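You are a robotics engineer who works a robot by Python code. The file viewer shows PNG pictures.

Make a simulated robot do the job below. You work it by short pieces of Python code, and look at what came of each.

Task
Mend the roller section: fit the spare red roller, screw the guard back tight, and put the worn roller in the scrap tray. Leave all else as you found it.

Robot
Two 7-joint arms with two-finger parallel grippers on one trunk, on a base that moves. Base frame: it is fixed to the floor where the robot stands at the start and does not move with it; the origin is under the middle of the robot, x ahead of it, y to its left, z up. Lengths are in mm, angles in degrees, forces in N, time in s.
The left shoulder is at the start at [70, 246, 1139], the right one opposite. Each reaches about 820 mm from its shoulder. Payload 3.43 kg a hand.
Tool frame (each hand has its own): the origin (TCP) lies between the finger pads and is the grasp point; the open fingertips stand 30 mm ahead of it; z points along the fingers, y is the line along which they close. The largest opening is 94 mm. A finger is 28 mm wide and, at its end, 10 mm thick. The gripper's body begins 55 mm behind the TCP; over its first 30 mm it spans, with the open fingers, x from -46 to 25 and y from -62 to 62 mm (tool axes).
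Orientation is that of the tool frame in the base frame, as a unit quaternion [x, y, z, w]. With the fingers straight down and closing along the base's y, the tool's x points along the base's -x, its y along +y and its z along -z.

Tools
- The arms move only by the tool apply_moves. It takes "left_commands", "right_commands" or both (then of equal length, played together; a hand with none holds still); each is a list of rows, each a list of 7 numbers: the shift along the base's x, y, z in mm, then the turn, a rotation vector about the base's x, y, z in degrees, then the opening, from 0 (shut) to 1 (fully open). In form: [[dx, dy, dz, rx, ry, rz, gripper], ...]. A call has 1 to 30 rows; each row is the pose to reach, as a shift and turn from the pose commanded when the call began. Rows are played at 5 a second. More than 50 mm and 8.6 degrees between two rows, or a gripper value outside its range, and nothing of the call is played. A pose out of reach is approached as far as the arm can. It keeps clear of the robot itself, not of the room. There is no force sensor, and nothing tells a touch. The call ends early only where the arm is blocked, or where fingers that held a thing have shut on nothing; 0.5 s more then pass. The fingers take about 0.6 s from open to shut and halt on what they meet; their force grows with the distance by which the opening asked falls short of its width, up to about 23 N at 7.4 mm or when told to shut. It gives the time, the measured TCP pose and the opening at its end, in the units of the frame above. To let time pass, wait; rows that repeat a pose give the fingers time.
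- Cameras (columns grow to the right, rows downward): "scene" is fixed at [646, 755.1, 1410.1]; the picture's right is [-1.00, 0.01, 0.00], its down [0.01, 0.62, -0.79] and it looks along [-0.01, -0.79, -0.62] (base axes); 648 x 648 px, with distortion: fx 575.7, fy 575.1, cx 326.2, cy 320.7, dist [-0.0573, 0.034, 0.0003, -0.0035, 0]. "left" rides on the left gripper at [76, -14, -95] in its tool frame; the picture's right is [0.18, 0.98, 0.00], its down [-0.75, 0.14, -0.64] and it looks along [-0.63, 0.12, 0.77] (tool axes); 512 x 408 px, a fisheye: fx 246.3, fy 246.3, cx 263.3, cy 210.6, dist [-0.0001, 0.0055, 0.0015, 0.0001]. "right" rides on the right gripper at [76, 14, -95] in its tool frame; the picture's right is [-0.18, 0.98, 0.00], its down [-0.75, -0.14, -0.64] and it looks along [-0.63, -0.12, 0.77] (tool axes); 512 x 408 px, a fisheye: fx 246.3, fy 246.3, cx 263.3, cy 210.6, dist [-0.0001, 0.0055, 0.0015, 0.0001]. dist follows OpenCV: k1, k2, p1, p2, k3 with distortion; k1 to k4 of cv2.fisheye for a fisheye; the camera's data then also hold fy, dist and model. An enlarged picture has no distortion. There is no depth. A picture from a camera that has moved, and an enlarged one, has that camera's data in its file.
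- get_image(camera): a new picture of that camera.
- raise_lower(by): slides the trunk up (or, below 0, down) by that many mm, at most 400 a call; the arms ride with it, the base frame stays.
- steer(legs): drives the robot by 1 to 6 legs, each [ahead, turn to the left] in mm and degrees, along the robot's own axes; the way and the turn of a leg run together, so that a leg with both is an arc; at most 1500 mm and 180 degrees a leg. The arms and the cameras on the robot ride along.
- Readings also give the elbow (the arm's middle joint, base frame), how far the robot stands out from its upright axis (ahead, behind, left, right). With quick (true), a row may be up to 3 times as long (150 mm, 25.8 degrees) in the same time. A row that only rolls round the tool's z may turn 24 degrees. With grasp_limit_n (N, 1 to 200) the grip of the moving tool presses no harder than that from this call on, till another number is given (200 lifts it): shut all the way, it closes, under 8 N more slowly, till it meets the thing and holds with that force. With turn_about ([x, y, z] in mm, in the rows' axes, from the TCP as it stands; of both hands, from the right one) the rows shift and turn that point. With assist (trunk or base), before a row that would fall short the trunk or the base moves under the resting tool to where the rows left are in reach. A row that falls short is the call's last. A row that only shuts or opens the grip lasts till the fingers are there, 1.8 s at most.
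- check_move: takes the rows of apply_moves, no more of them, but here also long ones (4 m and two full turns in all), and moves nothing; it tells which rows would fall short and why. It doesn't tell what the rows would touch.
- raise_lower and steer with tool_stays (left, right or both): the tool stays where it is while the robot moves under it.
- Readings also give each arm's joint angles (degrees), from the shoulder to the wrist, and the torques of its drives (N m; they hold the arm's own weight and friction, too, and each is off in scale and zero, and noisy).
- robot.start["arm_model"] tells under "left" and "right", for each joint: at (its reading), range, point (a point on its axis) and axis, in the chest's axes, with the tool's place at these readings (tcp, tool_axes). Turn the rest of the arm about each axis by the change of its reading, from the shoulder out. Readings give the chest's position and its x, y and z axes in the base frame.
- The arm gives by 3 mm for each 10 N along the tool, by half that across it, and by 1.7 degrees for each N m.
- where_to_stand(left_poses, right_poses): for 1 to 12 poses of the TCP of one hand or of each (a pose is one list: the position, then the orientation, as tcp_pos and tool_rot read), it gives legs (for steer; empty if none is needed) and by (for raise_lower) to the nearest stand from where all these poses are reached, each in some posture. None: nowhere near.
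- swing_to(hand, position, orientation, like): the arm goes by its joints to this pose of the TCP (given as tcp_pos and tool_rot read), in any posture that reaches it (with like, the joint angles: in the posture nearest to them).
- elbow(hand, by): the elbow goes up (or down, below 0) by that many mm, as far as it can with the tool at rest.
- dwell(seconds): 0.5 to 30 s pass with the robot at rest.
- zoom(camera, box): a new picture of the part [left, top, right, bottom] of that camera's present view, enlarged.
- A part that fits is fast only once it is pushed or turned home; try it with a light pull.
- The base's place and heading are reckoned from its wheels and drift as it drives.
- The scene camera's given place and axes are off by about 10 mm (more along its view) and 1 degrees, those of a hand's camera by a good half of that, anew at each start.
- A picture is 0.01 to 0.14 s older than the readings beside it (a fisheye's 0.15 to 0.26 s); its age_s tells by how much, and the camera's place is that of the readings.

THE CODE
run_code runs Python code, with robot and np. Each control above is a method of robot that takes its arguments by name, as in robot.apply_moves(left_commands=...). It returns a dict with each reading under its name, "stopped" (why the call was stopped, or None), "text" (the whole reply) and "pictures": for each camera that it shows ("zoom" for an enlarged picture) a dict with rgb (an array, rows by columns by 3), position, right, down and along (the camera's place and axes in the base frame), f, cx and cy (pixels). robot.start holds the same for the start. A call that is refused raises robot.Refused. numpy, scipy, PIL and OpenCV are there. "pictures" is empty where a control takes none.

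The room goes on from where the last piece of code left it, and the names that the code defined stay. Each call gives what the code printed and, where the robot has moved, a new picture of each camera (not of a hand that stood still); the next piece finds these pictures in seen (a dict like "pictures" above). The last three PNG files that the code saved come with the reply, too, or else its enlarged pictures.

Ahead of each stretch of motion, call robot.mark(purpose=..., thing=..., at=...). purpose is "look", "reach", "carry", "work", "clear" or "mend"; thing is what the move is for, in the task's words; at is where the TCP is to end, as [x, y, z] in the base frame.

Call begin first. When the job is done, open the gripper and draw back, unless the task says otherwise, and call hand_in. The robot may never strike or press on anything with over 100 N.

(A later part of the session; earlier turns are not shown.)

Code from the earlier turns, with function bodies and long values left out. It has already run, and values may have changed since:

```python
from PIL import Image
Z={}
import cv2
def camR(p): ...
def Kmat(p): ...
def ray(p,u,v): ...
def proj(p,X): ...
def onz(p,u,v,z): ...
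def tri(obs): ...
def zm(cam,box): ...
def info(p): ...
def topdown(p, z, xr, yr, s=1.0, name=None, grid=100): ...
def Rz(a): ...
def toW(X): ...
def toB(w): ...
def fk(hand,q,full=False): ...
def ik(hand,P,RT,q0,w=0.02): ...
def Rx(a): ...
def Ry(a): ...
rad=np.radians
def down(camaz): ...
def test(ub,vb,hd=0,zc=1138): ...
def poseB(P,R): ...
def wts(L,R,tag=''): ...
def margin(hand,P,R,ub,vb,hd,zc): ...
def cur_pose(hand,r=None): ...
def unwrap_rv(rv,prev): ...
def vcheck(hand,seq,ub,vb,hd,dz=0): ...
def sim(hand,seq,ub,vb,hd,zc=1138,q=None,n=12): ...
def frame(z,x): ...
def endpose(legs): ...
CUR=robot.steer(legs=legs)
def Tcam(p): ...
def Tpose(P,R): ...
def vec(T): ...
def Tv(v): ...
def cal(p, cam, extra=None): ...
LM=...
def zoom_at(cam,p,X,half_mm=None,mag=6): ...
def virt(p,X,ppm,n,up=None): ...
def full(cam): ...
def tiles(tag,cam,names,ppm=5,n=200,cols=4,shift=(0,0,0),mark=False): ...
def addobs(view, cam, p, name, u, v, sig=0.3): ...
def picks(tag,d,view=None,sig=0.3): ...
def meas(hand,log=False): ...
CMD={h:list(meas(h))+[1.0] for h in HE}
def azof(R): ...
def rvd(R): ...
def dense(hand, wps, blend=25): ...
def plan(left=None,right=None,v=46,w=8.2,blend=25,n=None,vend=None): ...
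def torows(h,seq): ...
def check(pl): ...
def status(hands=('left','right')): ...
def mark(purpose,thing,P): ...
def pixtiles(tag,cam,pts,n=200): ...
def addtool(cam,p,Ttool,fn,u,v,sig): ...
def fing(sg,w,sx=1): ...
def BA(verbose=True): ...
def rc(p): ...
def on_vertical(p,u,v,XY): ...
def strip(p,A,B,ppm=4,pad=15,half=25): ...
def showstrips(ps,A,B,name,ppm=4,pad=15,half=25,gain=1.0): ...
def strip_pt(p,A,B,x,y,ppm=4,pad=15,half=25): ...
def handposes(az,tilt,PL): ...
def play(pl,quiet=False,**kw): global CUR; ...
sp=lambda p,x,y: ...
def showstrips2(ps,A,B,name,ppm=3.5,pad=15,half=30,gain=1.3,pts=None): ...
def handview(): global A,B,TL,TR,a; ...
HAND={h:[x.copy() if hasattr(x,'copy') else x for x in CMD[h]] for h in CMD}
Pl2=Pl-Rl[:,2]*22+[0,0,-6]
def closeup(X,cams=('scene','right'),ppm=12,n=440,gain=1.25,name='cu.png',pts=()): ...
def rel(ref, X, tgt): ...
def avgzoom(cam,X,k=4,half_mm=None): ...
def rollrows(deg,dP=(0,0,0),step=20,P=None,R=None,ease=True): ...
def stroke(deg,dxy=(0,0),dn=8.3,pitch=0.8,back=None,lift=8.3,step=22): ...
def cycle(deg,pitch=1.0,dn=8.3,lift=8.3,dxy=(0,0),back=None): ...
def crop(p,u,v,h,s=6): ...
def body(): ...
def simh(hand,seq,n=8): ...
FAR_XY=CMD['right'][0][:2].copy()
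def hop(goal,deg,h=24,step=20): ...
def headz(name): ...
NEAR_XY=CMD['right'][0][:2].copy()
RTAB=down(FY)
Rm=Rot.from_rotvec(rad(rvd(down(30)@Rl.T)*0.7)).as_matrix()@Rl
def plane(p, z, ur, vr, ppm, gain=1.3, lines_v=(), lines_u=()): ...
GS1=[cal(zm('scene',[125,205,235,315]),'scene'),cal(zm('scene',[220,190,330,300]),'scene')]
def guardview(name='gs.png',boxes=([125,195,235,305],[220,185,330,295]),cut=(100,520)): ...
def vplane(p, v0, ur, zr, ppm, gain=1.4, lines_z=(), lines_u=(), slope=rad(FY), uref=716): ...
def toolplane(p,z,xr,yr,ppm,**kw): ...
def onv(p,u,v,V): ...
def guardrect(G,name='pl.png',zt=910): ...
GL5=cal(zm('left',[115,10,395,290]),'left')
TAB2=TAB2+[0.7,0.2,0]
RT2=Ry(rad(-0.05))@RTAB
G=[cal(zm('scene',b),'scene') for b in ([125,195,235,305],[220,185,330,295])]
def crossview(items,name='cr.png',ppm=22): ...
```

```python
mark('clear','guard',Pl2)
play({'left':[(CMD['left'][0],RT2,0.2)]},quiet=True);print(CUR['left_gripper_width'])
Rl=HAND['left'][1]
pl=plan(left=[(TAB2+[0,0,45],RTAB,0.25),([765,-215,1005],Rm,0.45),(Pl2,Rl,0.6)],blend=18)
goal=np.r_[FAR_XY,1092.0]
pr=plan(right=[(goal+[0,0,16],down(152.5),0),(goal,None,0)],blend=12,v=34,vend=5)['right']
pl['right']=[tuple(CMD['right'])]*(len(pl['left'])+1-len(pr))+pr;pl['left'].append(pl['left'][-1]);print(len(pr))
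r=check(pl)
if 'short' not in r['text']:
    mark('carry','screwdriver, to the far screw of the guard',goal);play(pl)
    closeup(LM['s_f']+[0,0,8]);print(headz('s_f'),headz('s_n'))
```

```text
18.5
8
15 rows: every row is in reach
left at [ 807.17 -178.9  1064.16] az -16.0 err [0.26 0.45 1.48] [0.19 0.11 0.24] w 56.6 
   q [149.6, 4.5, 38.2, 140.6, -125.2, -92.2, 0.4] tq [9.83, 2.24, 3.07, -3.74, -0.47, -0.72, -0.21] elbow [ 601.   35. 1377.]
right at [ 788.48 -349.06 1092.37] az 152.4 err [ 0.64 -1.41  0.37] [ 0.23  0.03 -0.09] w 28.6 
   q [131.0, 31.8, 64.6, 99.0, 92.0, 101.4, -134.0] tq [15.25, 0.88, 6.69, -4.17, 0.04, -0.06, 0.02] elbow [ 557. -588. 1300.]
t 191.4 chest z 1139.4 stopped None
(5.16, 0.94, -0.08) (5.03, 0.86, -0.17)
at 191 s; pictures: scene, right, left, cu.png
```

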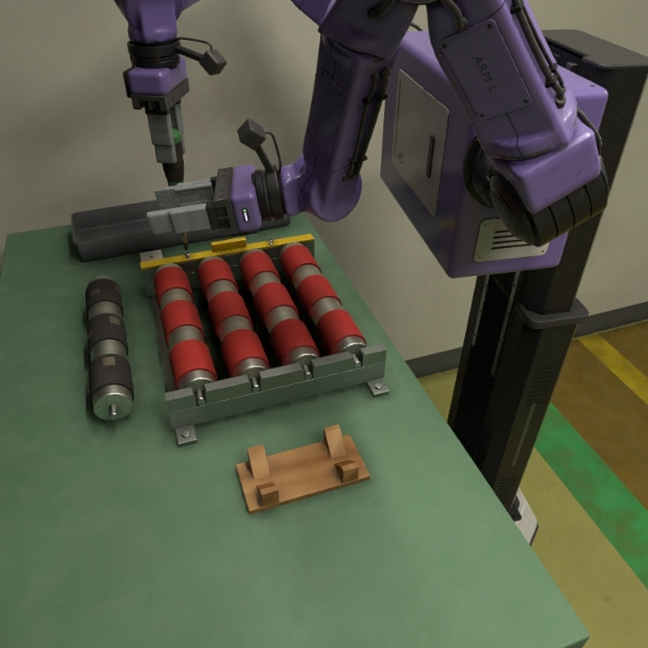

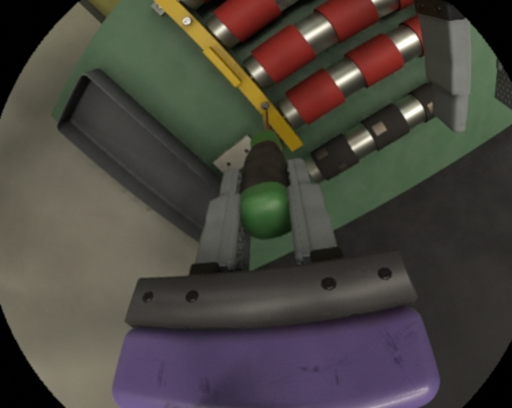

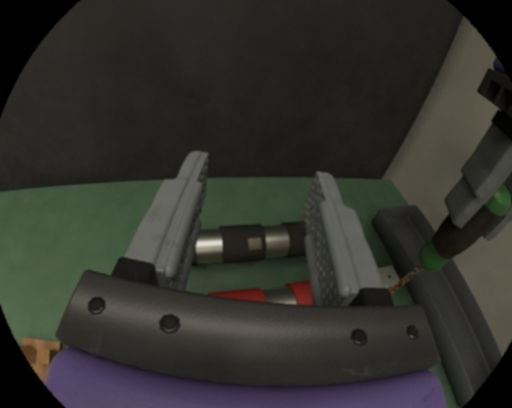

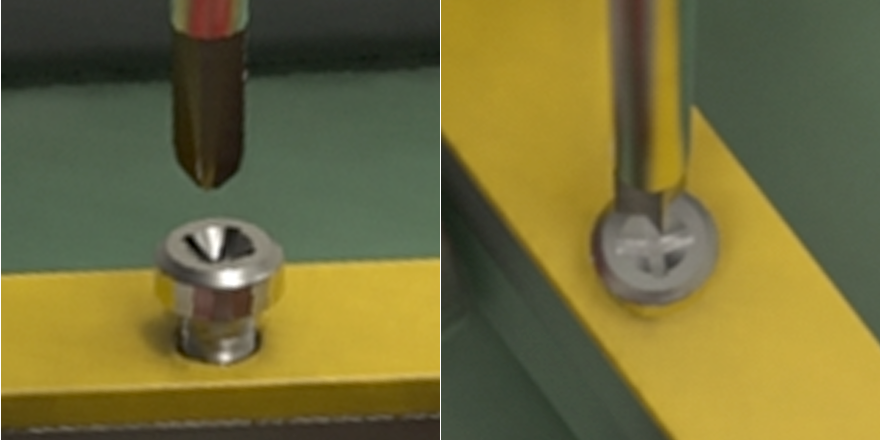

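```python
d,e=rel({'scene':(218,243),'right':(654,247)},LM['s_f']+[0,0,5],{'scene':(208,189),'right':(651,225)});print(d,e)
mark('work','far screw of the guard',CMD['right'][0]-[0,0,10])
stroke(-270,(-0.7,float(np.clip(-d[1],-0.8,0.8))),dn=10.0,pitch=1.0,back=0);h=headz('s_f');print(h)
closeup(LM['s_f']+[0,0,8])
```

```text
[ 0.65 -0.09  5.13] [0.19, 0.19]
right at [ 786.34 -350.25 1089.66] az -117.5 err [-0.8  -2.69  0.11] [-0.16  0.21 -0.01] w 28.5 
   q [135.0, 29.9, 59.5, 99.4, 97.4, 97.4, 135.8] tq [15.93, -0.35, 6.39, -4.89, 0.02, 0.07, -0.01] elbow [ 548. -580. 1313.]
t 195.5 chest z 1139.0 stopped None
(4.38, 0.95, 0.0)
at 195 s; pictures: scene, right, cu.png
```

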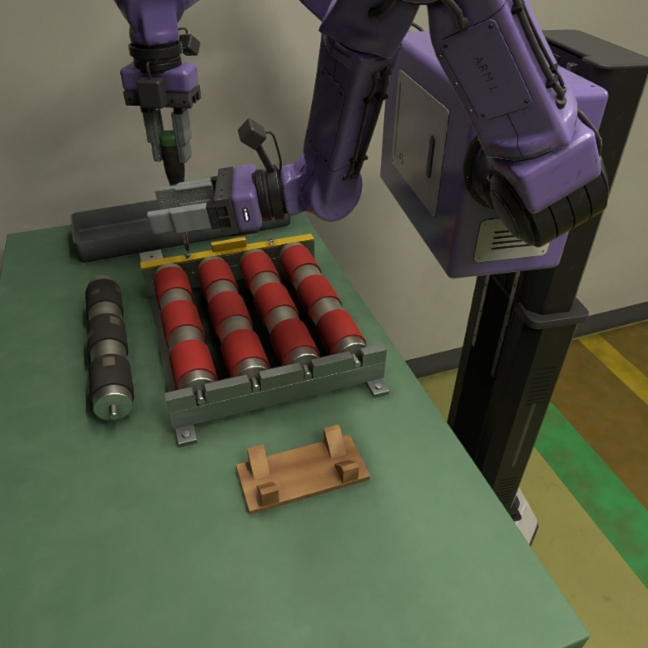

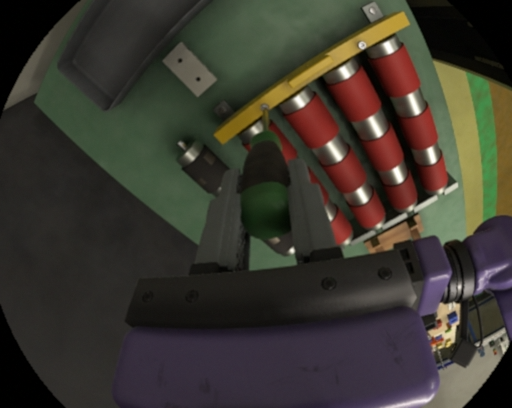

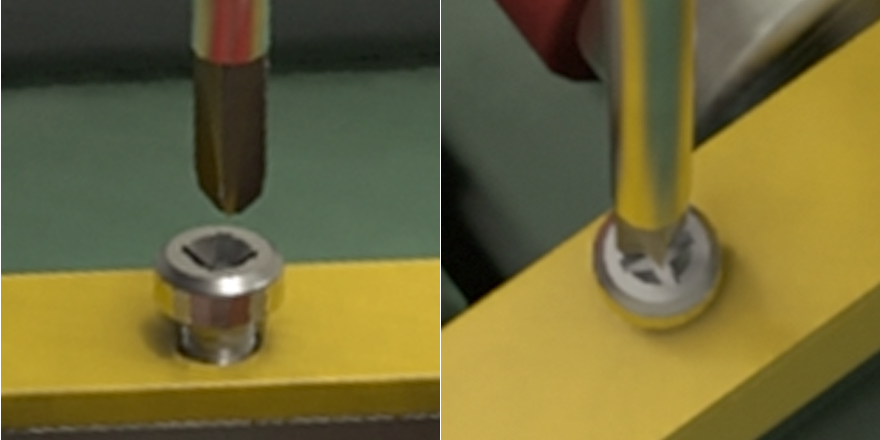

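```python
h0=4.38
for i in range(5):
    ok=cycle(-270,dxy=(0.5,0.1) if i==0 else (0,0));h=headz('s_f');print(ok,h,CUR['right_gripper_width'],CMD['right'][0])
    if not ok or abs(h[0]-h0+0.75)>0.3 or h[1]<0.7: break
    h0=h[0]
closeup(LM['s_f']+[0,0,8],ppm=9,n=340);status(['right'])
```

```text
True (3.7, 0.93, 0.0) 28.5 [ 787.64 -347.46 1088.8 ]
True (2.92, 0.94, -0.08) 28.5 [ 787.64 -347.46 1088.05]
True (2.14, 0.94, 0.0) 28.5 [ 787.64 -347.46 1087.3 ]
True (1.36, 0.94, -0.08) 28.5 [ 787.64 -347.46 1086.55]
True (0.58, 0.95, -0.08) 28.5 [ 787.64 -347.46 1085.8 ]
right at [ 785.74 -347.59 1085.41] az -117.6 err [-1.9  -0.13 -0.39] [ 0.1   0.24 -0.13] w 28.5 
   q [131.4, 31.5, 63.2, 99.7, 93.3, 99.6, 136.7] tq [16.01, 0.63, 6.6, -4.14, 0.01, 0.09, 0.0] elbow [ 552. -589. 1300.]
t 231.9 chest z 1139.5 stopped None
at 232 s; pictures: scene, right, cu.png
```

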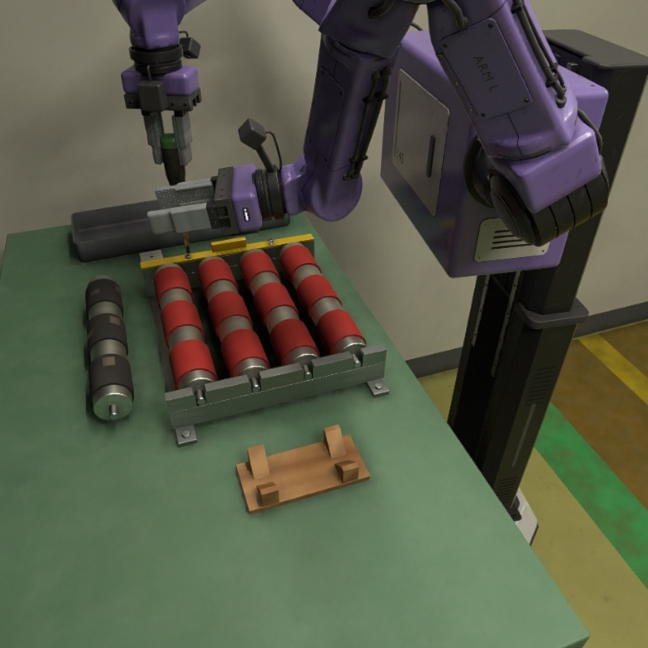

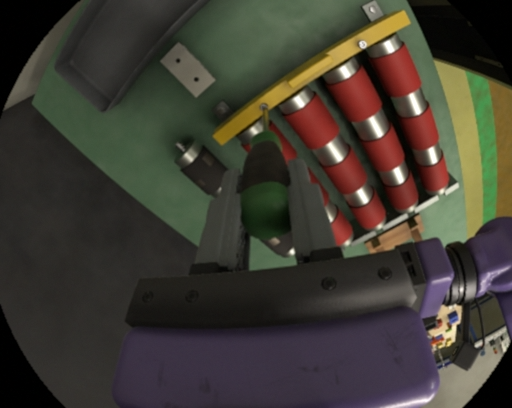

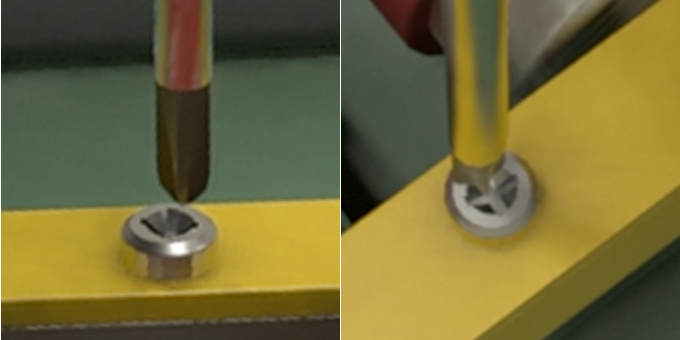

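```python
FAR_HOVER=CMD['right'][0].copy()
goal=np.r_[NEAR_XY,1092.0];rows=hop(goal,185-azof(CMD['right'][1]),h=26,step=20)
q=simh('right',[(str(i),P,R) for i,(P,R,_) in enumerate(rows)][3::4]+[('e',goal,rows[-1][1])],n=4)
print([np.round((p+[0,0,-194])[[0,2]]) for p,_,_ in rows])
ub,vb,hd,zc=body();ev=(Rz(rad(hd))@fk('right',q,True)[2][3])[1]+vb
r=check({'right':rows})
if 'short' not in r['text'] and ev>-660:
    mark('carry','screwdriver, to the near screw of the guard',goal);play({'right':rows},quick=True)
    closeup(LM['s_n']+[0,0,8]);print(headz('s_n'))
```

```text
right 3 [134.  34.  65. 103.  93. 103.  71.] err 0.0 min|j6| 100 turn 66 elbow [ 540. -595. 1308.] wrist [ 767. -347. 1296.]
right 7 [137.  39.  68. 112.  93. 104.  -0.] err 0.0 min|j6| 103 turn 76 elbow [ 519. -614. 1308.] wrist [ 722. -347. 1305.]
right 11 [138.  44.  71. 122.  93. 105. -70.] err 0.0 min|j6| 105 turn 76 elbow [ 499. -634. 1302.] wrist [ 673. -347. 1302.]
right 15 [ 138.   48.   72.  129.   93.  104. -141.] err 0.0 min|j6| 104 turn 76 elbow [ 492. -646. 1293.] wrist [ 645. -347. 1289.]
right e [ 137.   48.   72.  130.   93.  104. -150.] err 0.0 min|j6| 104 turn 9 elbow [ 493. -647. 1290.] wrist [ 643. -347. 1282.]
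[array([786., 899.]), array([782., 904.]), array([776., 908.]), array([767., 912.]), array([758., 915.]), array([746., 917.]), array([734., 919.]), array([722., 921.]), array([709., 921.]), array([697., 921.]), array([685., 920.]), array([674., 918.]), array([664., 916.]), array([655., 913.]), array([649., 909.]), array([645., 905.]), array([643., 898.])]
17 rows: every row is in reach
right at [ 641.7  -347.7  1090.26] az -175.1 err [-1.73 -0.92 -1.74] [ 0.24  0.16 -0.05] w 28.5 
   q [136.8, 48.2, 72.5, 129.8, 92.8, 103.6, -149.8] tq [10.33, -1.32, 5.68, -4.08, 0.01, 0.04, -0.04] elbow [ 493. -647. 1290.]
t 235.9 chest z 1139.5 stopped None
(5.03, 0.85, -0.08)
at 236 s; pictures: scene, right, cu.png
```

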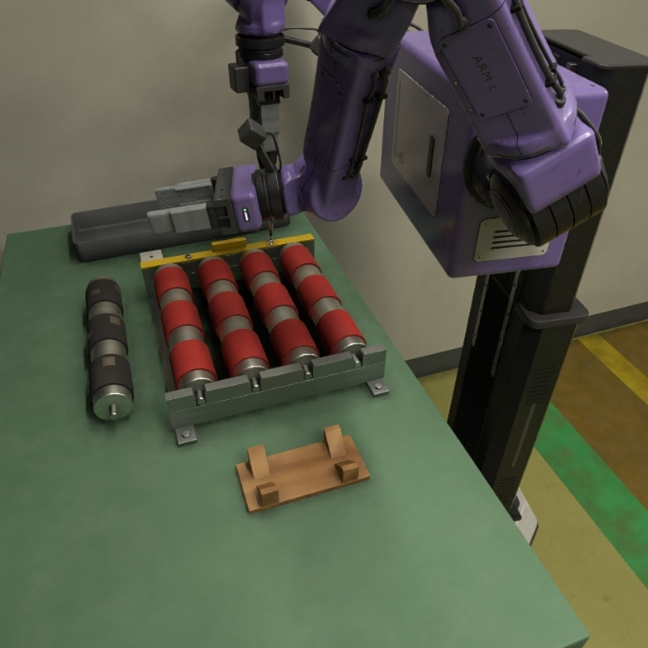

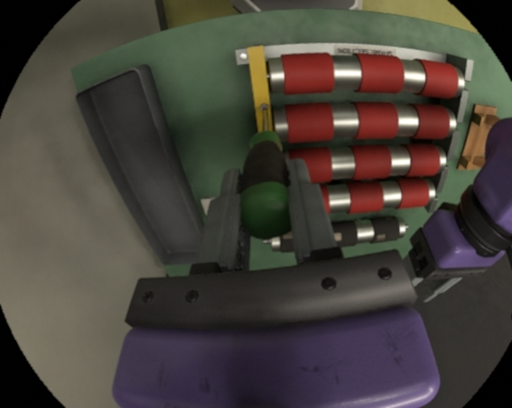

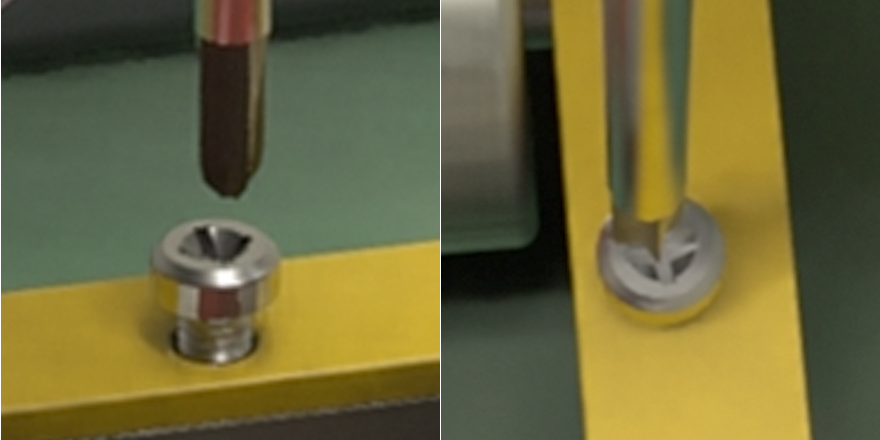

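```python
d,e=rel({'scene':(214,243),'right':(662,256)},LM['s_n']+[0,0,5],{'scene':(231,197),'right':(648,243)});print(d,e)
mark('work','near screw of the guard',CMD['right'][0]-[0,0,10])
stroke(-270,tuple(np.clip(-d[:2],-1.2,1.2)),dn=10.0,pitch=1.0,back=0);h=headz('s_n');print(h);h0=h[0]
closeup(LM['s_n']+[0,0,8],ppm=9,n=340,name='cu0.png')
if abs(h0-4.35)<0.3:
    for i in range(5):
        ok=cycle(-270);h=headz('s_n');print(ok,h,CUR['right_gripper_width'],CMD['right'][0],toW(CUR['right_elbow']))
        if not ok or abs(h[0]-h0+0.75)>0.3 or h[1]<0.7: break
        h0=h[0]
closeup(LM['s_n']+[0,0,8],ppm=9,n=340)
```

```text
[-0.74  1.34  5.2 ] [0.39, 0.39]
right at [ 643.38 -348.61 1089.35] az -85.1 err [-0.8  -0.63 -0.2 ] [ 0.03 -0.13 -0.06] w 28.5 
   q [140.9, 47.2, 68.1, 130.0, 95.5, 100.4, 120.2] tq [11.01, -1.94, 5.59, -4.62, 0.13, 0.08, -0.05] elbow [ 486. -643. 1303.]
t 240.1 chest z 1139.5 stopped None
(4.35, 0.86, -0.08)
True (3.58, 0.82, -0.08) 28.5 [ 644.17 -347.98 1088.8 ] [ 492.56 -645.48 1294.8 ]
True (2.8, 0.86, -0.08) 28.5 [ 644.17 -347.98 1088.05] [ 490.21 -647.11 1287.7 ]
True (2.03, 0.86, -0.08) 28.5 [ 644.17 -347.98 1087.3 ] [ 494.44 -647.71 1288.  ]
True (1.26, 0.86, -0.08) 28.5 [ 644.17 -347.98 1086.55] [ 497.65 -651.65 1283.6 ]
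True (0.48, 0.86, -0.08) 28.5 [ 644.17 -347.98 1085.8 ] [ 499.97 -648.84 1280.2 ]
at 277 s; pictures: scene, right, cu0.png, cu.png
```

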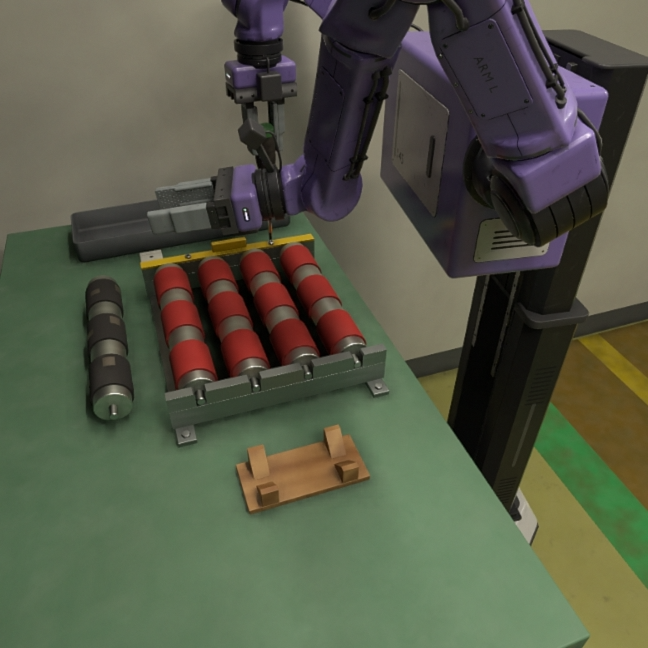

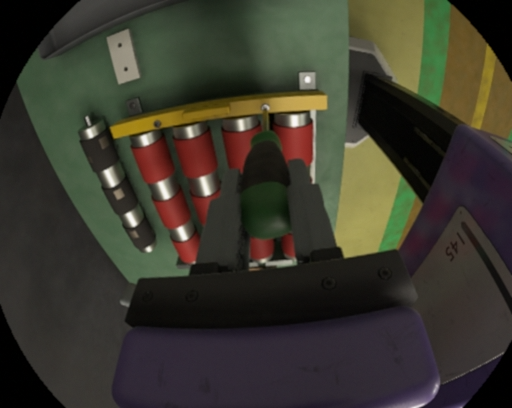

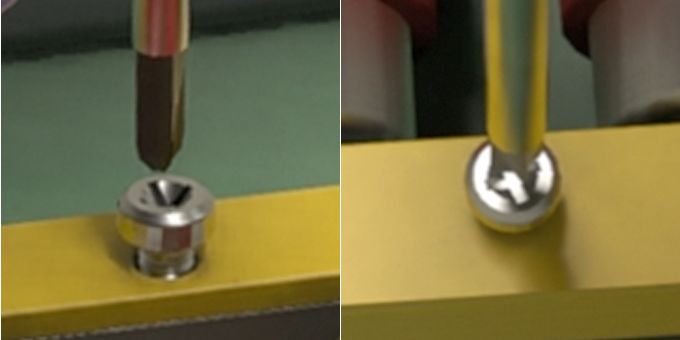

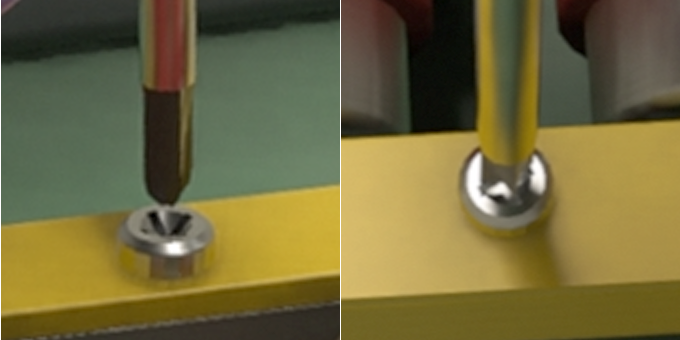

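```python
def tq7(): return CUR['right_joint torques'][6]
def rep(): print('az %.0f'%azof(CMD['right'][1]),'meas az %.1f'%azof(meas('right')[1]),'tq',CUR['right_joint torques'],'w',CUR['right_gripper_width'])
P,R,_=CMD['right'];play({'right':rollrows(272,P=P,R=R,step=23)},quiet=True)
P,R,_=CMD['right'];S=P+[0,0,-8.3]
play({'right':[(P+[0,0,-4.5],R,0),(S,R,0)]+rollrows(-140,(0,0,-2.2),20,P=S,R=R)},quiet=True);rep()
for i in range(8):
    if abs(tq7())>0.22 or CUR['right_gripper_width']>29.5: break
    play({'right':rollrows(-15,step=8,ease=False)},quiet=True);rep()
print(headz('s_n'));closeup(LM['s_n']+[0,0,8])
```

```text
az 47 meas az 46.9 tq [8.86, -2.6, 3.88, -2.63, -0.04, -0.17, 0.03] w 28.5
az 32 meas az 32.3 tq [8.03, -2.62, 3.14, -2.06, -0.09, -0.22, 0.07] w 28.5
az 17 meas az 17.2 tq [7.9, -2.67, 3.79, -2.98, 0.01, -0.04, 0.06] w 28.5
az 2 meas az 2.1 tq [8.34, -1.53, 4.17, -2.36, -0.19, -0.18, 0.05] w 28.5
az -13 meas az -12.6 tq [8.42, -2.46, 3.83, -3.0, -0.03, -0.1, 0.16] w 28.5
az -28 meas az -27.5 tq [7.4, -2.29, 3.05, -2.97, -0.12, -0.07, 0.26] w 28.5
(-0.1, 0.85, 0.0)
at 287 s; pictures: scene, right, cu.png
```

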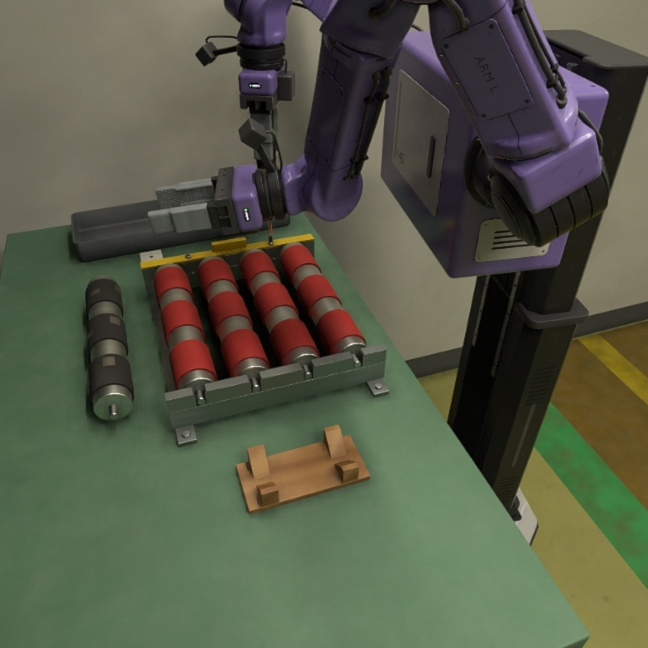

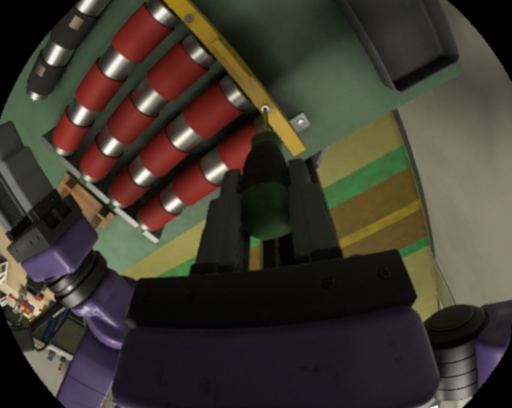

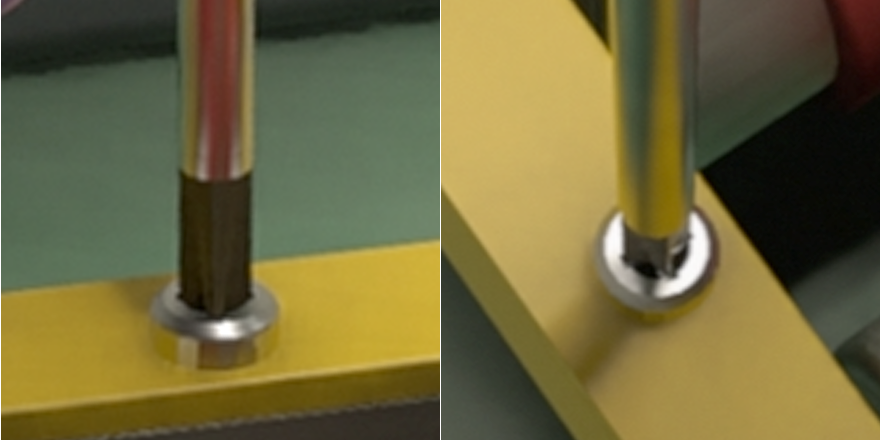

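```python
def snap(nm):
    X=LM[nm]+[0,0,4];return np.vstack([(255*(virt(zoom_at(c,full(c),X),X,12,200,up=[0,0,1])['rgb']/255.)**0.65).astype(np.uint8) for c in('scene','right')])
shots=[snap('s_n')];last=tq7()
for i in range(5):
    play({'right':rollrows(-12,(0,0,-0.25),step=6,ease=False)},quiet=True);rep();shots.append(snap('s_n'))
    if tq7()>0.6 or CUR['right_gripper_width']>29.3 or tq7()<last-0.08: break
    last=tq7()
Image.fromarray(np.hstack(shots)).save('cu.png')
```

```text
az -40 meas az -39.3 tq [8.79, -1.6, 3.48, -2.94, -0.1, 0.0, 0.42] w 28.5
az -52 meas az -51.0 tq [8.15, -2.2, 2.95, -2.81, 0.05, 0.16, 0.53] w 28.5
az -64 meas az -62.7 tq [7.35, -2.08, 2.89, -3.0, 0.1, 0.27, 0.69] w 28.6
at 290 s; pictures: scene, right, cu.png
```

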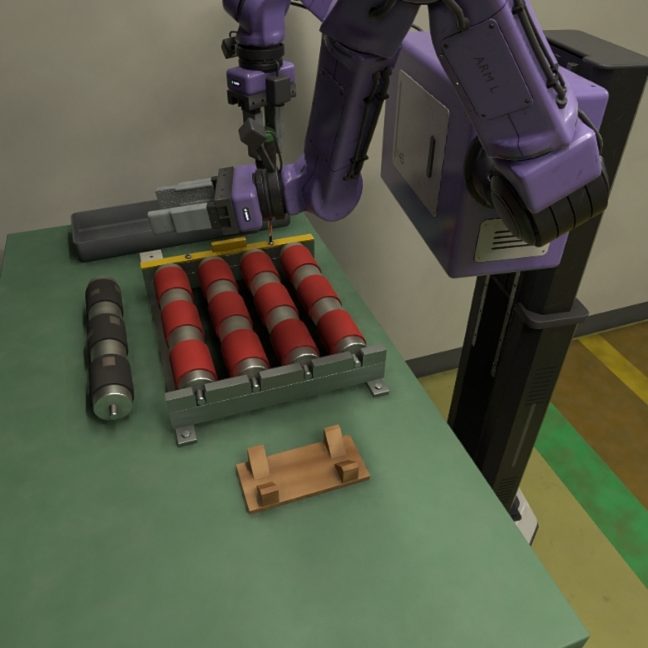

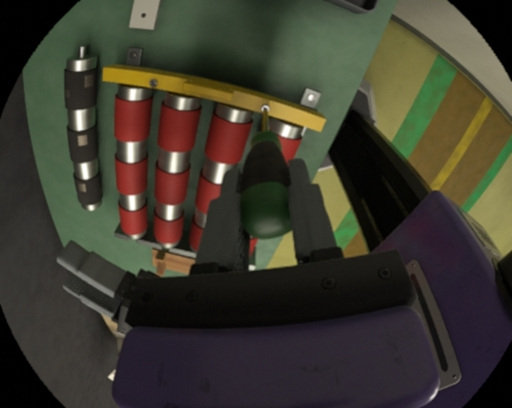

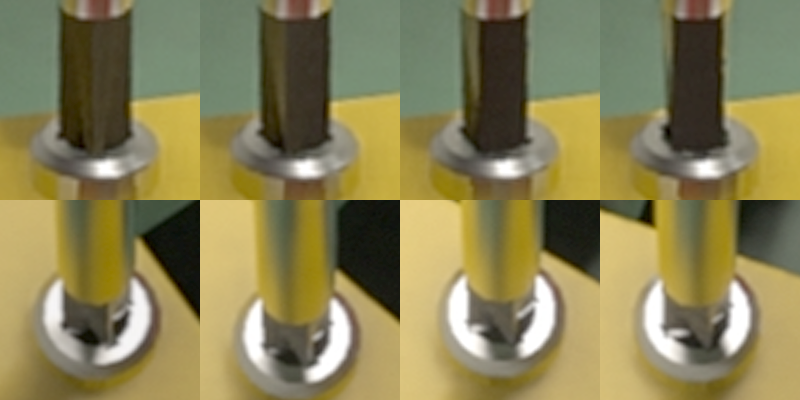

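```python
def finez(nm,ref):
    X=LM[nm];q0=virt(cal(ref,'scene'),X,30,480,up=[0,0,1]);box=[250,205,330,285] if nm=='s_n' else [130,225,210,305]
    q1=virt(cal(zm('scene',box),'scene'),X,30,480,up=[0,0,1])
    M=np.zeros((480,480),np.float32);cx=228 if nm=='s_n' else 237;cv2.ellipse(M,(cx,255),(175,115),0,0,360,1,-1);M[:300,cx-110:cx+110]=0
    a=q0['rgb'][...,2].astype(np.float32);b=q1['rgb'][...,2].astype(np.float32)
    m=cv2.matchTemplate(b,a[100:400,30:450],cv2.TM_CCOEFF_NORMED,mask=M[100:400,30:450]);y,x=np.unravel_index(np.nanargmax(m),m.shape)
    sc=proj(q0,X)[1]-proj(q0,X+[0,0,1])[1];Image.fromarray(np.hstack([q0['rgb'],q1['rgb']])[80:440]).save('fz.png');return round(float((100-y)/sc),3),x-30,round(float(np.nanmax(m)),2)
print(finez('s_n',Z['c']),finez('s_f',Z['a']),finez('s_n',Z['c']))
```

```text
(0.039, np.int64(-1), 0.93) (0.582, np.int64(0), 0.93) (0.039, np.int64(-1), 0.93)
at 290 s; pictures: fz.png
```

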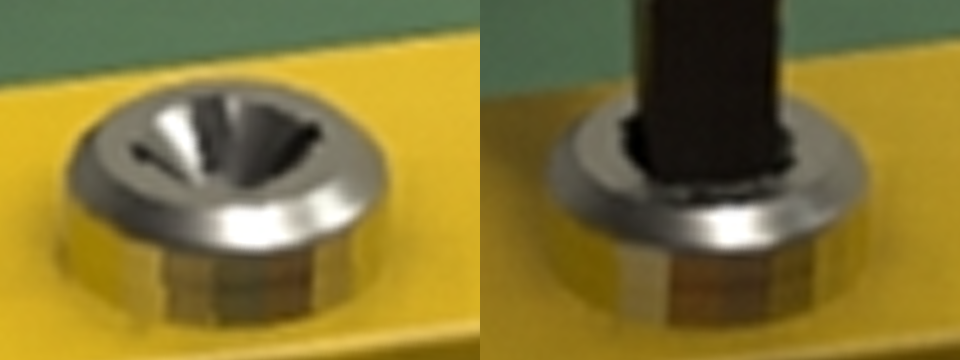

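```python
play({'right':rollrows(-12,(0,0,-0.25),step=6,ease=False)},quiet=True);rep();shots.append(snap('s_n'))
Image.fromarray(np.hstack(shots[-2:])).save('cu0.png')
if CUR['right_gripper_width']<30 and tq7()>0.6:
    P,R,_=CMD['right'];R1=Rz(rad(4))@R
    up=[(P+[0,0,1],R1,0),(P+[0,0,6],R1,0),(P+[0,0,12],R1,0)]
    keep=CMD['right'];CMD['right']=list(up[-1]);goal=FAR_HOVER+[0,0,1]
    rows=up+hop(goal,155-azof(R1),h=27,step=20);CMD['right']=keep
    print([np.round((p+[0,0,-194])[[0,2]]) for p,_,_ in rows])
    mark('carry','screwdriver, to the far screw of the guard',goal)
    play({'right':rows[:3]},quiet=True);play({'right':rows[3:]},quick=True)
    closeup(LM['s_f']+[0,0,8]);print(finez('s_n',Z['c']))
```

```text
az -76 meas az -74.1 tq [6.36, -1.09, 1.93, -2.78, 0.09, 0.4, 0.74] w 29.0
[array([644., 881.]), array([644., 886.]), array([644., 892.]), array([647., 901.]), array([653., 907.]), array([664., 912.]), array([677., 916.]), array([692., 918.]), array([708., 919.]), array([724., 919.]), array([740., 918.]), array([755., 916.]), array([768., 912.]), array([778., 907.]), array([785., 901.]), array([788., 893.])]
right at [ 786.19 -346.47 1084.95] az 155.0 err [-1.45  0.99 -1.85] [-0.16  0.35 -0.02] w 29.0 
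   q [127.3, 32.9, 68.3, 99.6, 87.8, 103.9, -135.9] tq [15.74, -0.25, 6.76, -3.87, 0.06, -0.03, -0.01] elbow [ 560. -595. 1284.]
t 294.9 chest z 1139.5 stopped None
(0.0, np.int64(-2), 0.95)
at 295 s; pictures: scene, right, cu0.png, cu.png, fz.png
```

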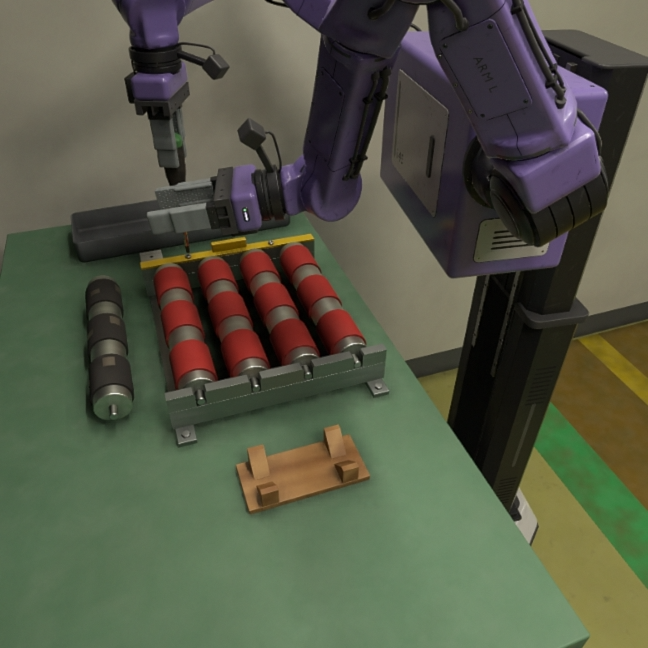

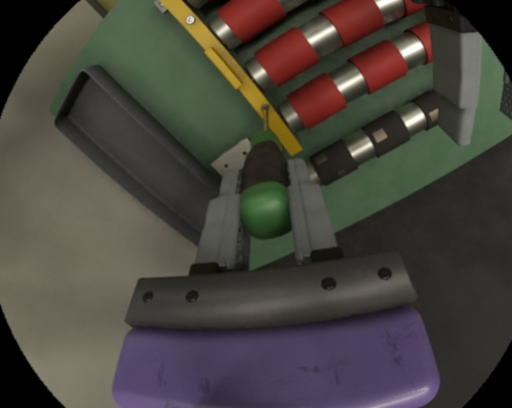

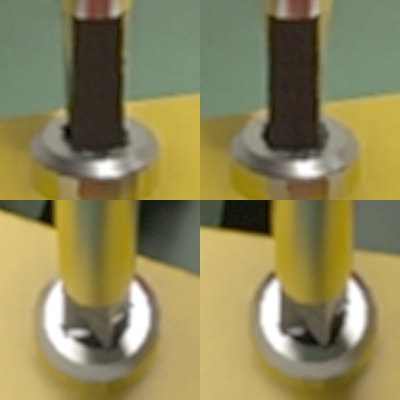

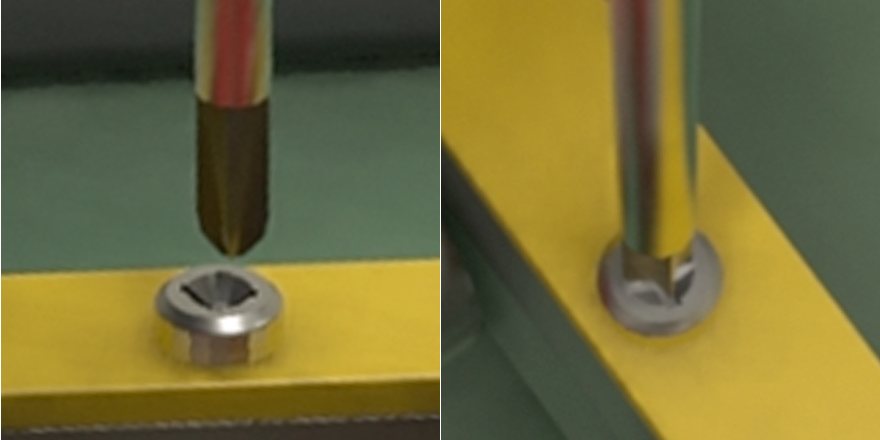

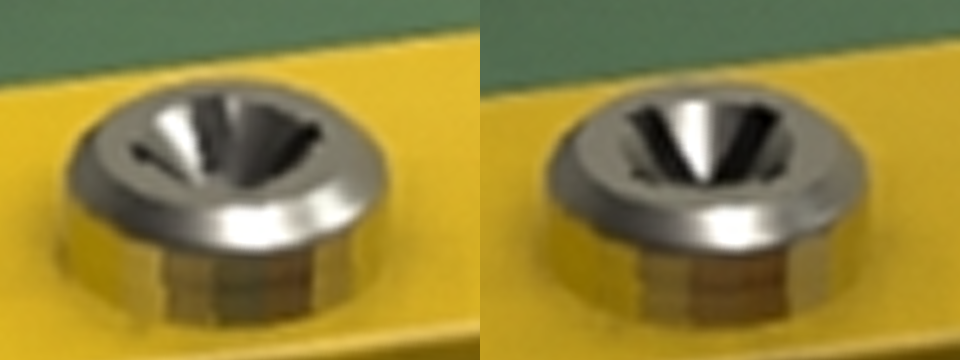

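```python
d,e=rel({'scene':(219,291),'right':(660,282)},LM['s_f']+[0,0,0.6],{'scene':(232,257),'right':(659,278)});print(d,e)
P,R,_=CMD['right'];dxy=np.r_[np.clip(-d[:2],-1,1),0];S=P+dxy+[0,0,-9.3]
mark('work','far screw of the guard',S)
play({'right':[(P+dxy+[0,0,-4.5],R,0),(S,R,0)]+rollrows(-220,(0,0,-2.4),18,P=S,R=R)},quiet=True);rep()
shots=[snap('s_f')]
for i in range(6):
    t=tq7()
    if t>0.68 or CUR['right_gripper_width']>29.5 or CUR['right_joint angles'][6]>155: break
    stp=float(np.clip((0.72-t)/0.0115*0.7,8,30));stp=min(stp,168-CUR['right_joint angles'][6])
    play({'right':rollrows(-stp,(0,0,-0.25),step=7,ease=False)},quiet=True);rep();shots.append(snap('s_f'))
    if tq7()<t-0.1: break
Image.fromarray(np.hstack(shots)).save('cu.png');print(finez('s_f',Z['a']))
```

```text
[-0.82  0.59  3.7 ] [0.23, 0.23]
az -65 meas az -64.5 tq [12.69, -1.05, 5.06, -3.05, 0.01, 0.11, 0.23] w 29.0
az -95 meas az -93.9 tq [12.28, 0.51, 4.88, -2.46, 0.06, 0.27, 0.57] w 29.0
az -104 meas az -102.8 tq [12.35, -0.5, 4.91, -3.31, 0.11, 0.31, 0.63] w 29.0
az -112 meas az -110.5 tq [11.45, -0.43, 4.29, -2.52, 0.14, 0.28, 0.75] w 29.0
(0.039, np.int64(0), 0.94)
at 302 s; pictures: scene, right, cu.png, fz.png
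```

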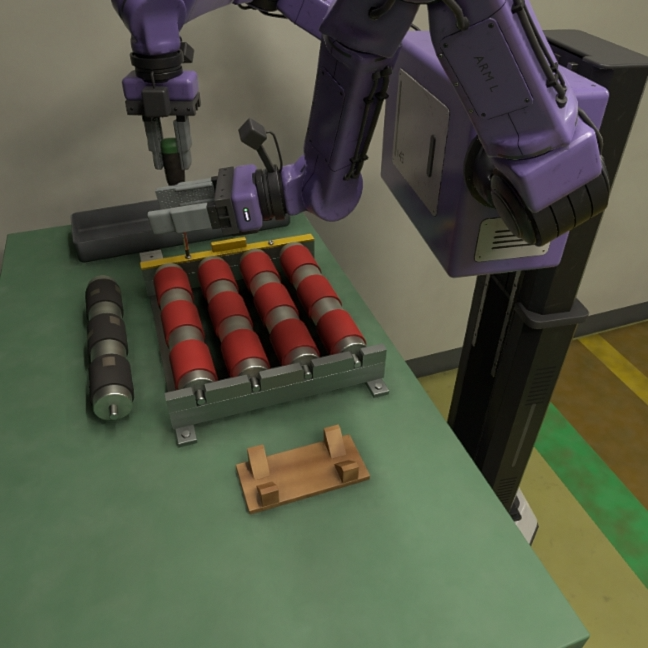

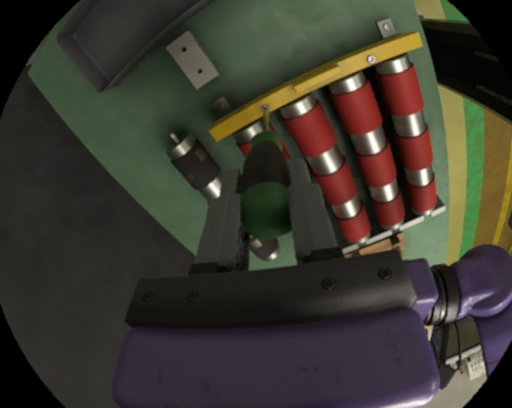

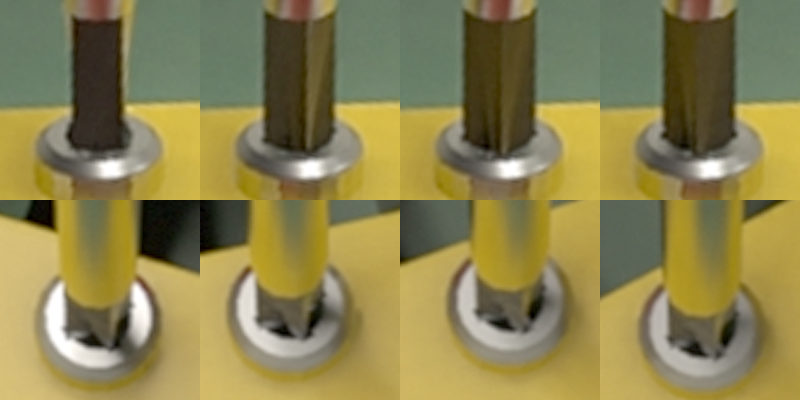

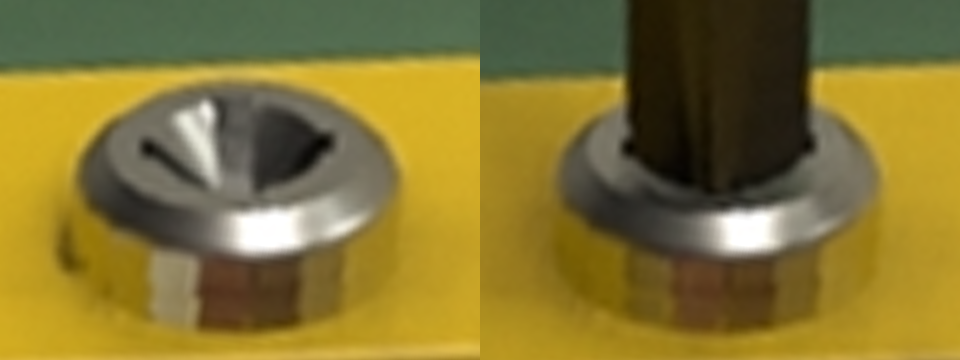

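```python
P,R,_=CMD['right'];R1=Rz(rad(3))@R
Pr,Rr0,_=HAND['right'];Rr=Rr0@Rz(rad(5));Pl,Rl,_=HAND['left'];print(azof(Rr),azof(R1))
up=[(P+[0,0,1.5],R1,0),(P+[0,0,8],R1,0)]
keep=CMD['right'];CMD['right']=list(up[-1])
mid=plan(right=[(P+[0,0,34],R1,0),(Pr+Rl[:,2]*26+[-14,-60,2],Rr,0),(Pr+Rl[:,2]*24+[0,-2,2],Rr,0)],blend=14,v=40,vend=14)['right'];CMD['right']=keep
rows=up+mid+[(Pr+Rl[:,2]*11+[0,0,1],Rr,0),(Pr+Rl[:,2]*3,Rr,0),(Pr,Rr,0)]
lrows=[tuple(CMD['left'])]*(len(rows)-3)+[(Pl2+(Pl-Pl2)*f,Rl,0.6) for f in (0.5,0.85,1)]
pl={'left':lrows,'right':rows}
print([np.round(r1.T@(p2_+r2[:,2]*45-p1))[1:] for (p1,r1,_),(p2_,r2,_) in zip(lrows,rows)][-9:])
r=check(pl)
if 'short' not in r['text']:
    mark('carry','screwdriver, back to the left hand',Pr);play(pl);handview()
```

```text
-109.97646572644834 -108.95652173913044
[array([166.,  27.]), array([131.,  39.]), array([95., 51.]), array([58., 62.]), array([22., 61.]), array([ 3., 59.]), array([ 1., 35.]), array([ 1., 20.]), array([ 1., 14.])]
11 rows: every row is in reach
left at [ 827.52 -184.22 1064.54] az -15.8 err [-0.48  0.78 -1.46] [0.17 0.13 0.27] w 56.6 
   q [148.8, 4.3, 36.8, 136.8, -127.9, -88.3, -1.9] tq [10.22, 2.41, 3.01, -4.23, -0.61, -0.57, -0.26] elbow [ 606.   37. 1374.]
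right at [ 844.89 -189.99 1109.12] az -109.9 err [ 0.88 -0.17 -1.05] [0.03 0.19 0.03] w 29.0 
   q [118.2, -0.1, 76.8, 62.0, 85.9, 115.4, 123.4] tq [18.37, 4.02, 5.94, -3.4, 0.14, 0.05, 0.09] elbow [ 630. -435. 1268.]
t 304.7 chest z 1138.6 stopped None
down in strip = [ 0.37  0.93 -0.01]
down in strip = [ 1.    0.01 -0.07]
down in strip = [-0.87  0.48  0.06]
at 305 s; pictures: scene, right, left, st.png
```

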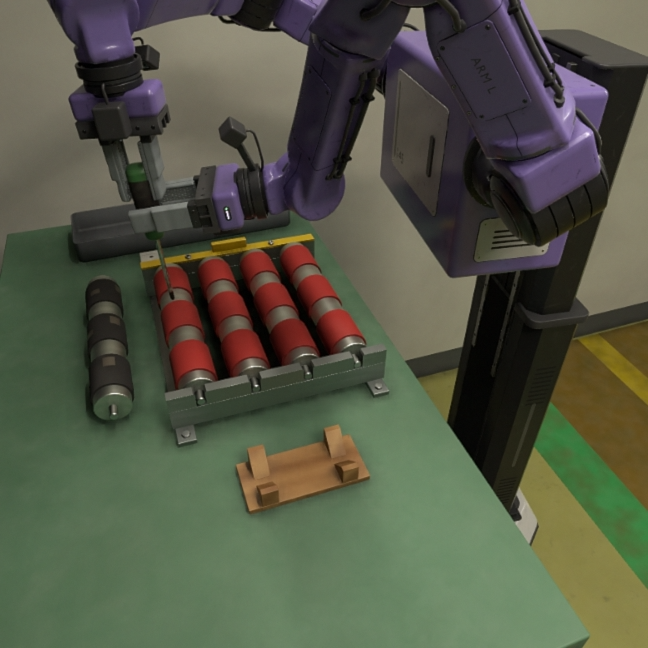

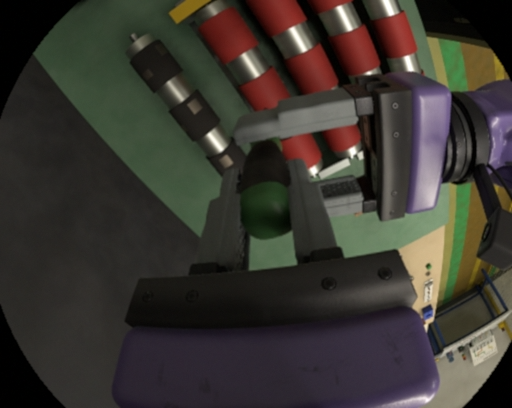

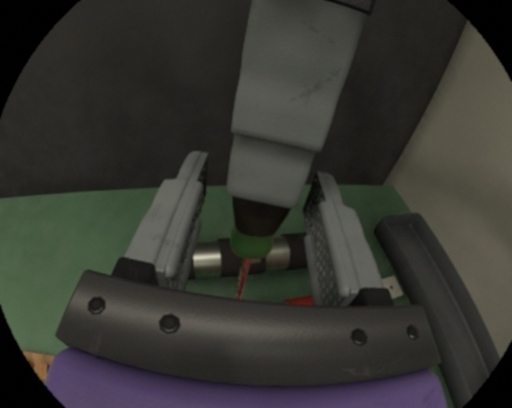

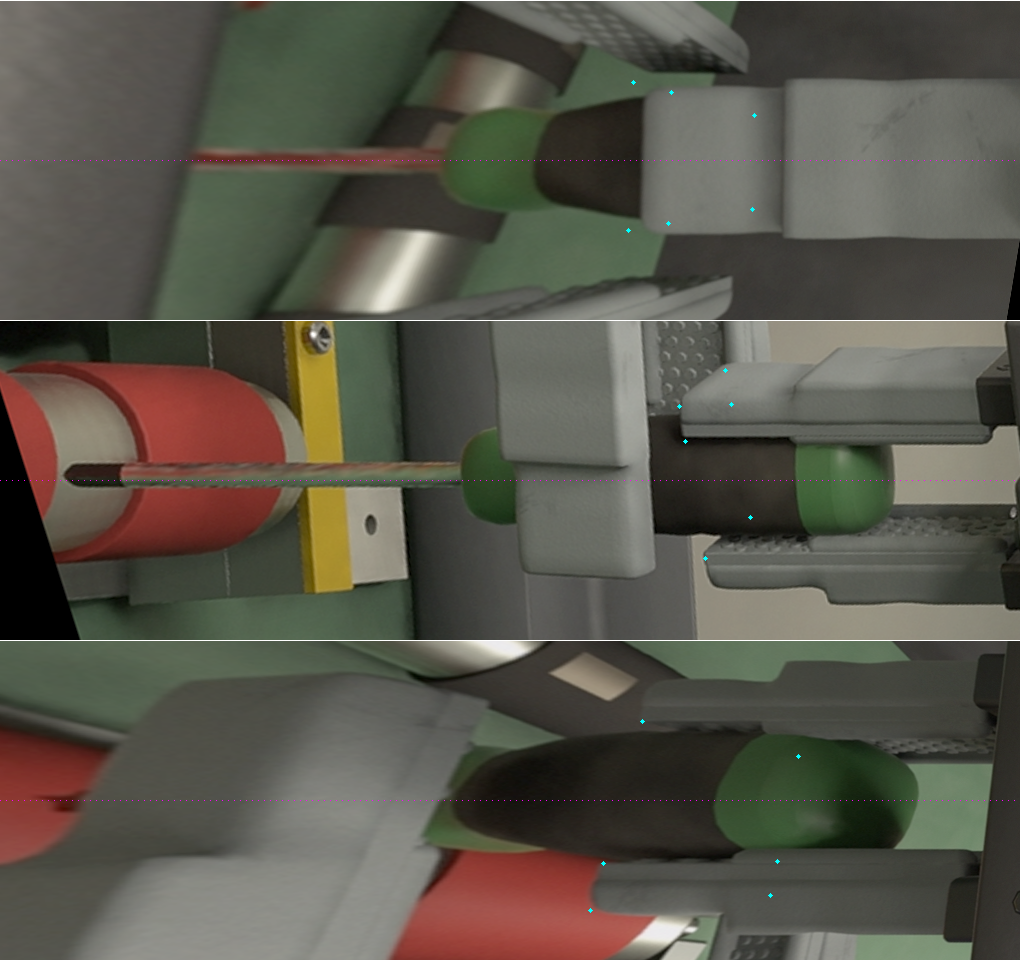

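```python
Pl3=Pl+[0,0,1]-Rl[:,2]*1.0
mark('reach','screwdriver handle',Pl3)
play({'left':[(Pl3,Rl,0.45),(Pl3,Rl,0.0)]})
if 31<CUR['left_gripper_width']<35:
    mark('clear','screwdriver',Pr);play({'right':[(Pr,Rr,0.62)]})
t3=cal(zm('scene',[55,110,305,360]),'scene')
rim=np.array([onz(t3,u,v,860.5) for u,v in [(52,347),(608,254),(560,191),(44,269)]]);print(rim,rim.mean(0))
kS=cal(zm('scene',[45,275,195,425]),'scene');kR=cal(zm('right',[110,10,290,190]),'right')
showstrips2([kS,kR],np.array([929,-385,846]),np.array([931,-58,846]),'st.png',ppm=2.6,pad=15,half=40,gain=1.2)
```

```text
left at [ 826.85 -186.19 1067.89] az -16.9 err [-0.19 -1.45  0.76] [ 0.24  0.07 -0.15] w 32.2 
   q [149.1, 4.4, 36.7, 137.0, -128.5, -87.8, -2.1] tq [11.64, 3.91, 2.33, -4.4, -0.26, -0.91, -0.22] elbow [ 602.   35. 1375.]
t 305.8 chest z 1138.6 stopped None
right at [ 842.06 -189.77 1111.61] az -109.9 err [-1.95  0.05  1.44] [0.29 0.23 0.06] w 57.8 
   q [118.2, 0.1, 76.9, 62.1, 86.0, 115.4, 123.5] tq [17.9, 2.96, 5.26, -3.49, 0.2, 0.2, 0.0] elbow [ 629. -439. 1270.]
t 306.4 chest z 1138.6 stopped None
[[ 976.   -507.05  860.5 ]
 [ 558.07 -517.72  860.5 ]
 [ 562.79 -643.54  860.5 ]
 [ 980.32 -634.22  860.5 ]] [ 769.29 -575.63  860.5 ]
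down in strip = [-0.99  0.01 -0.14]
down in strip = [-0.95  0.01 -0.32]
at 306 s; pictures: scene, right, left, st.png
```

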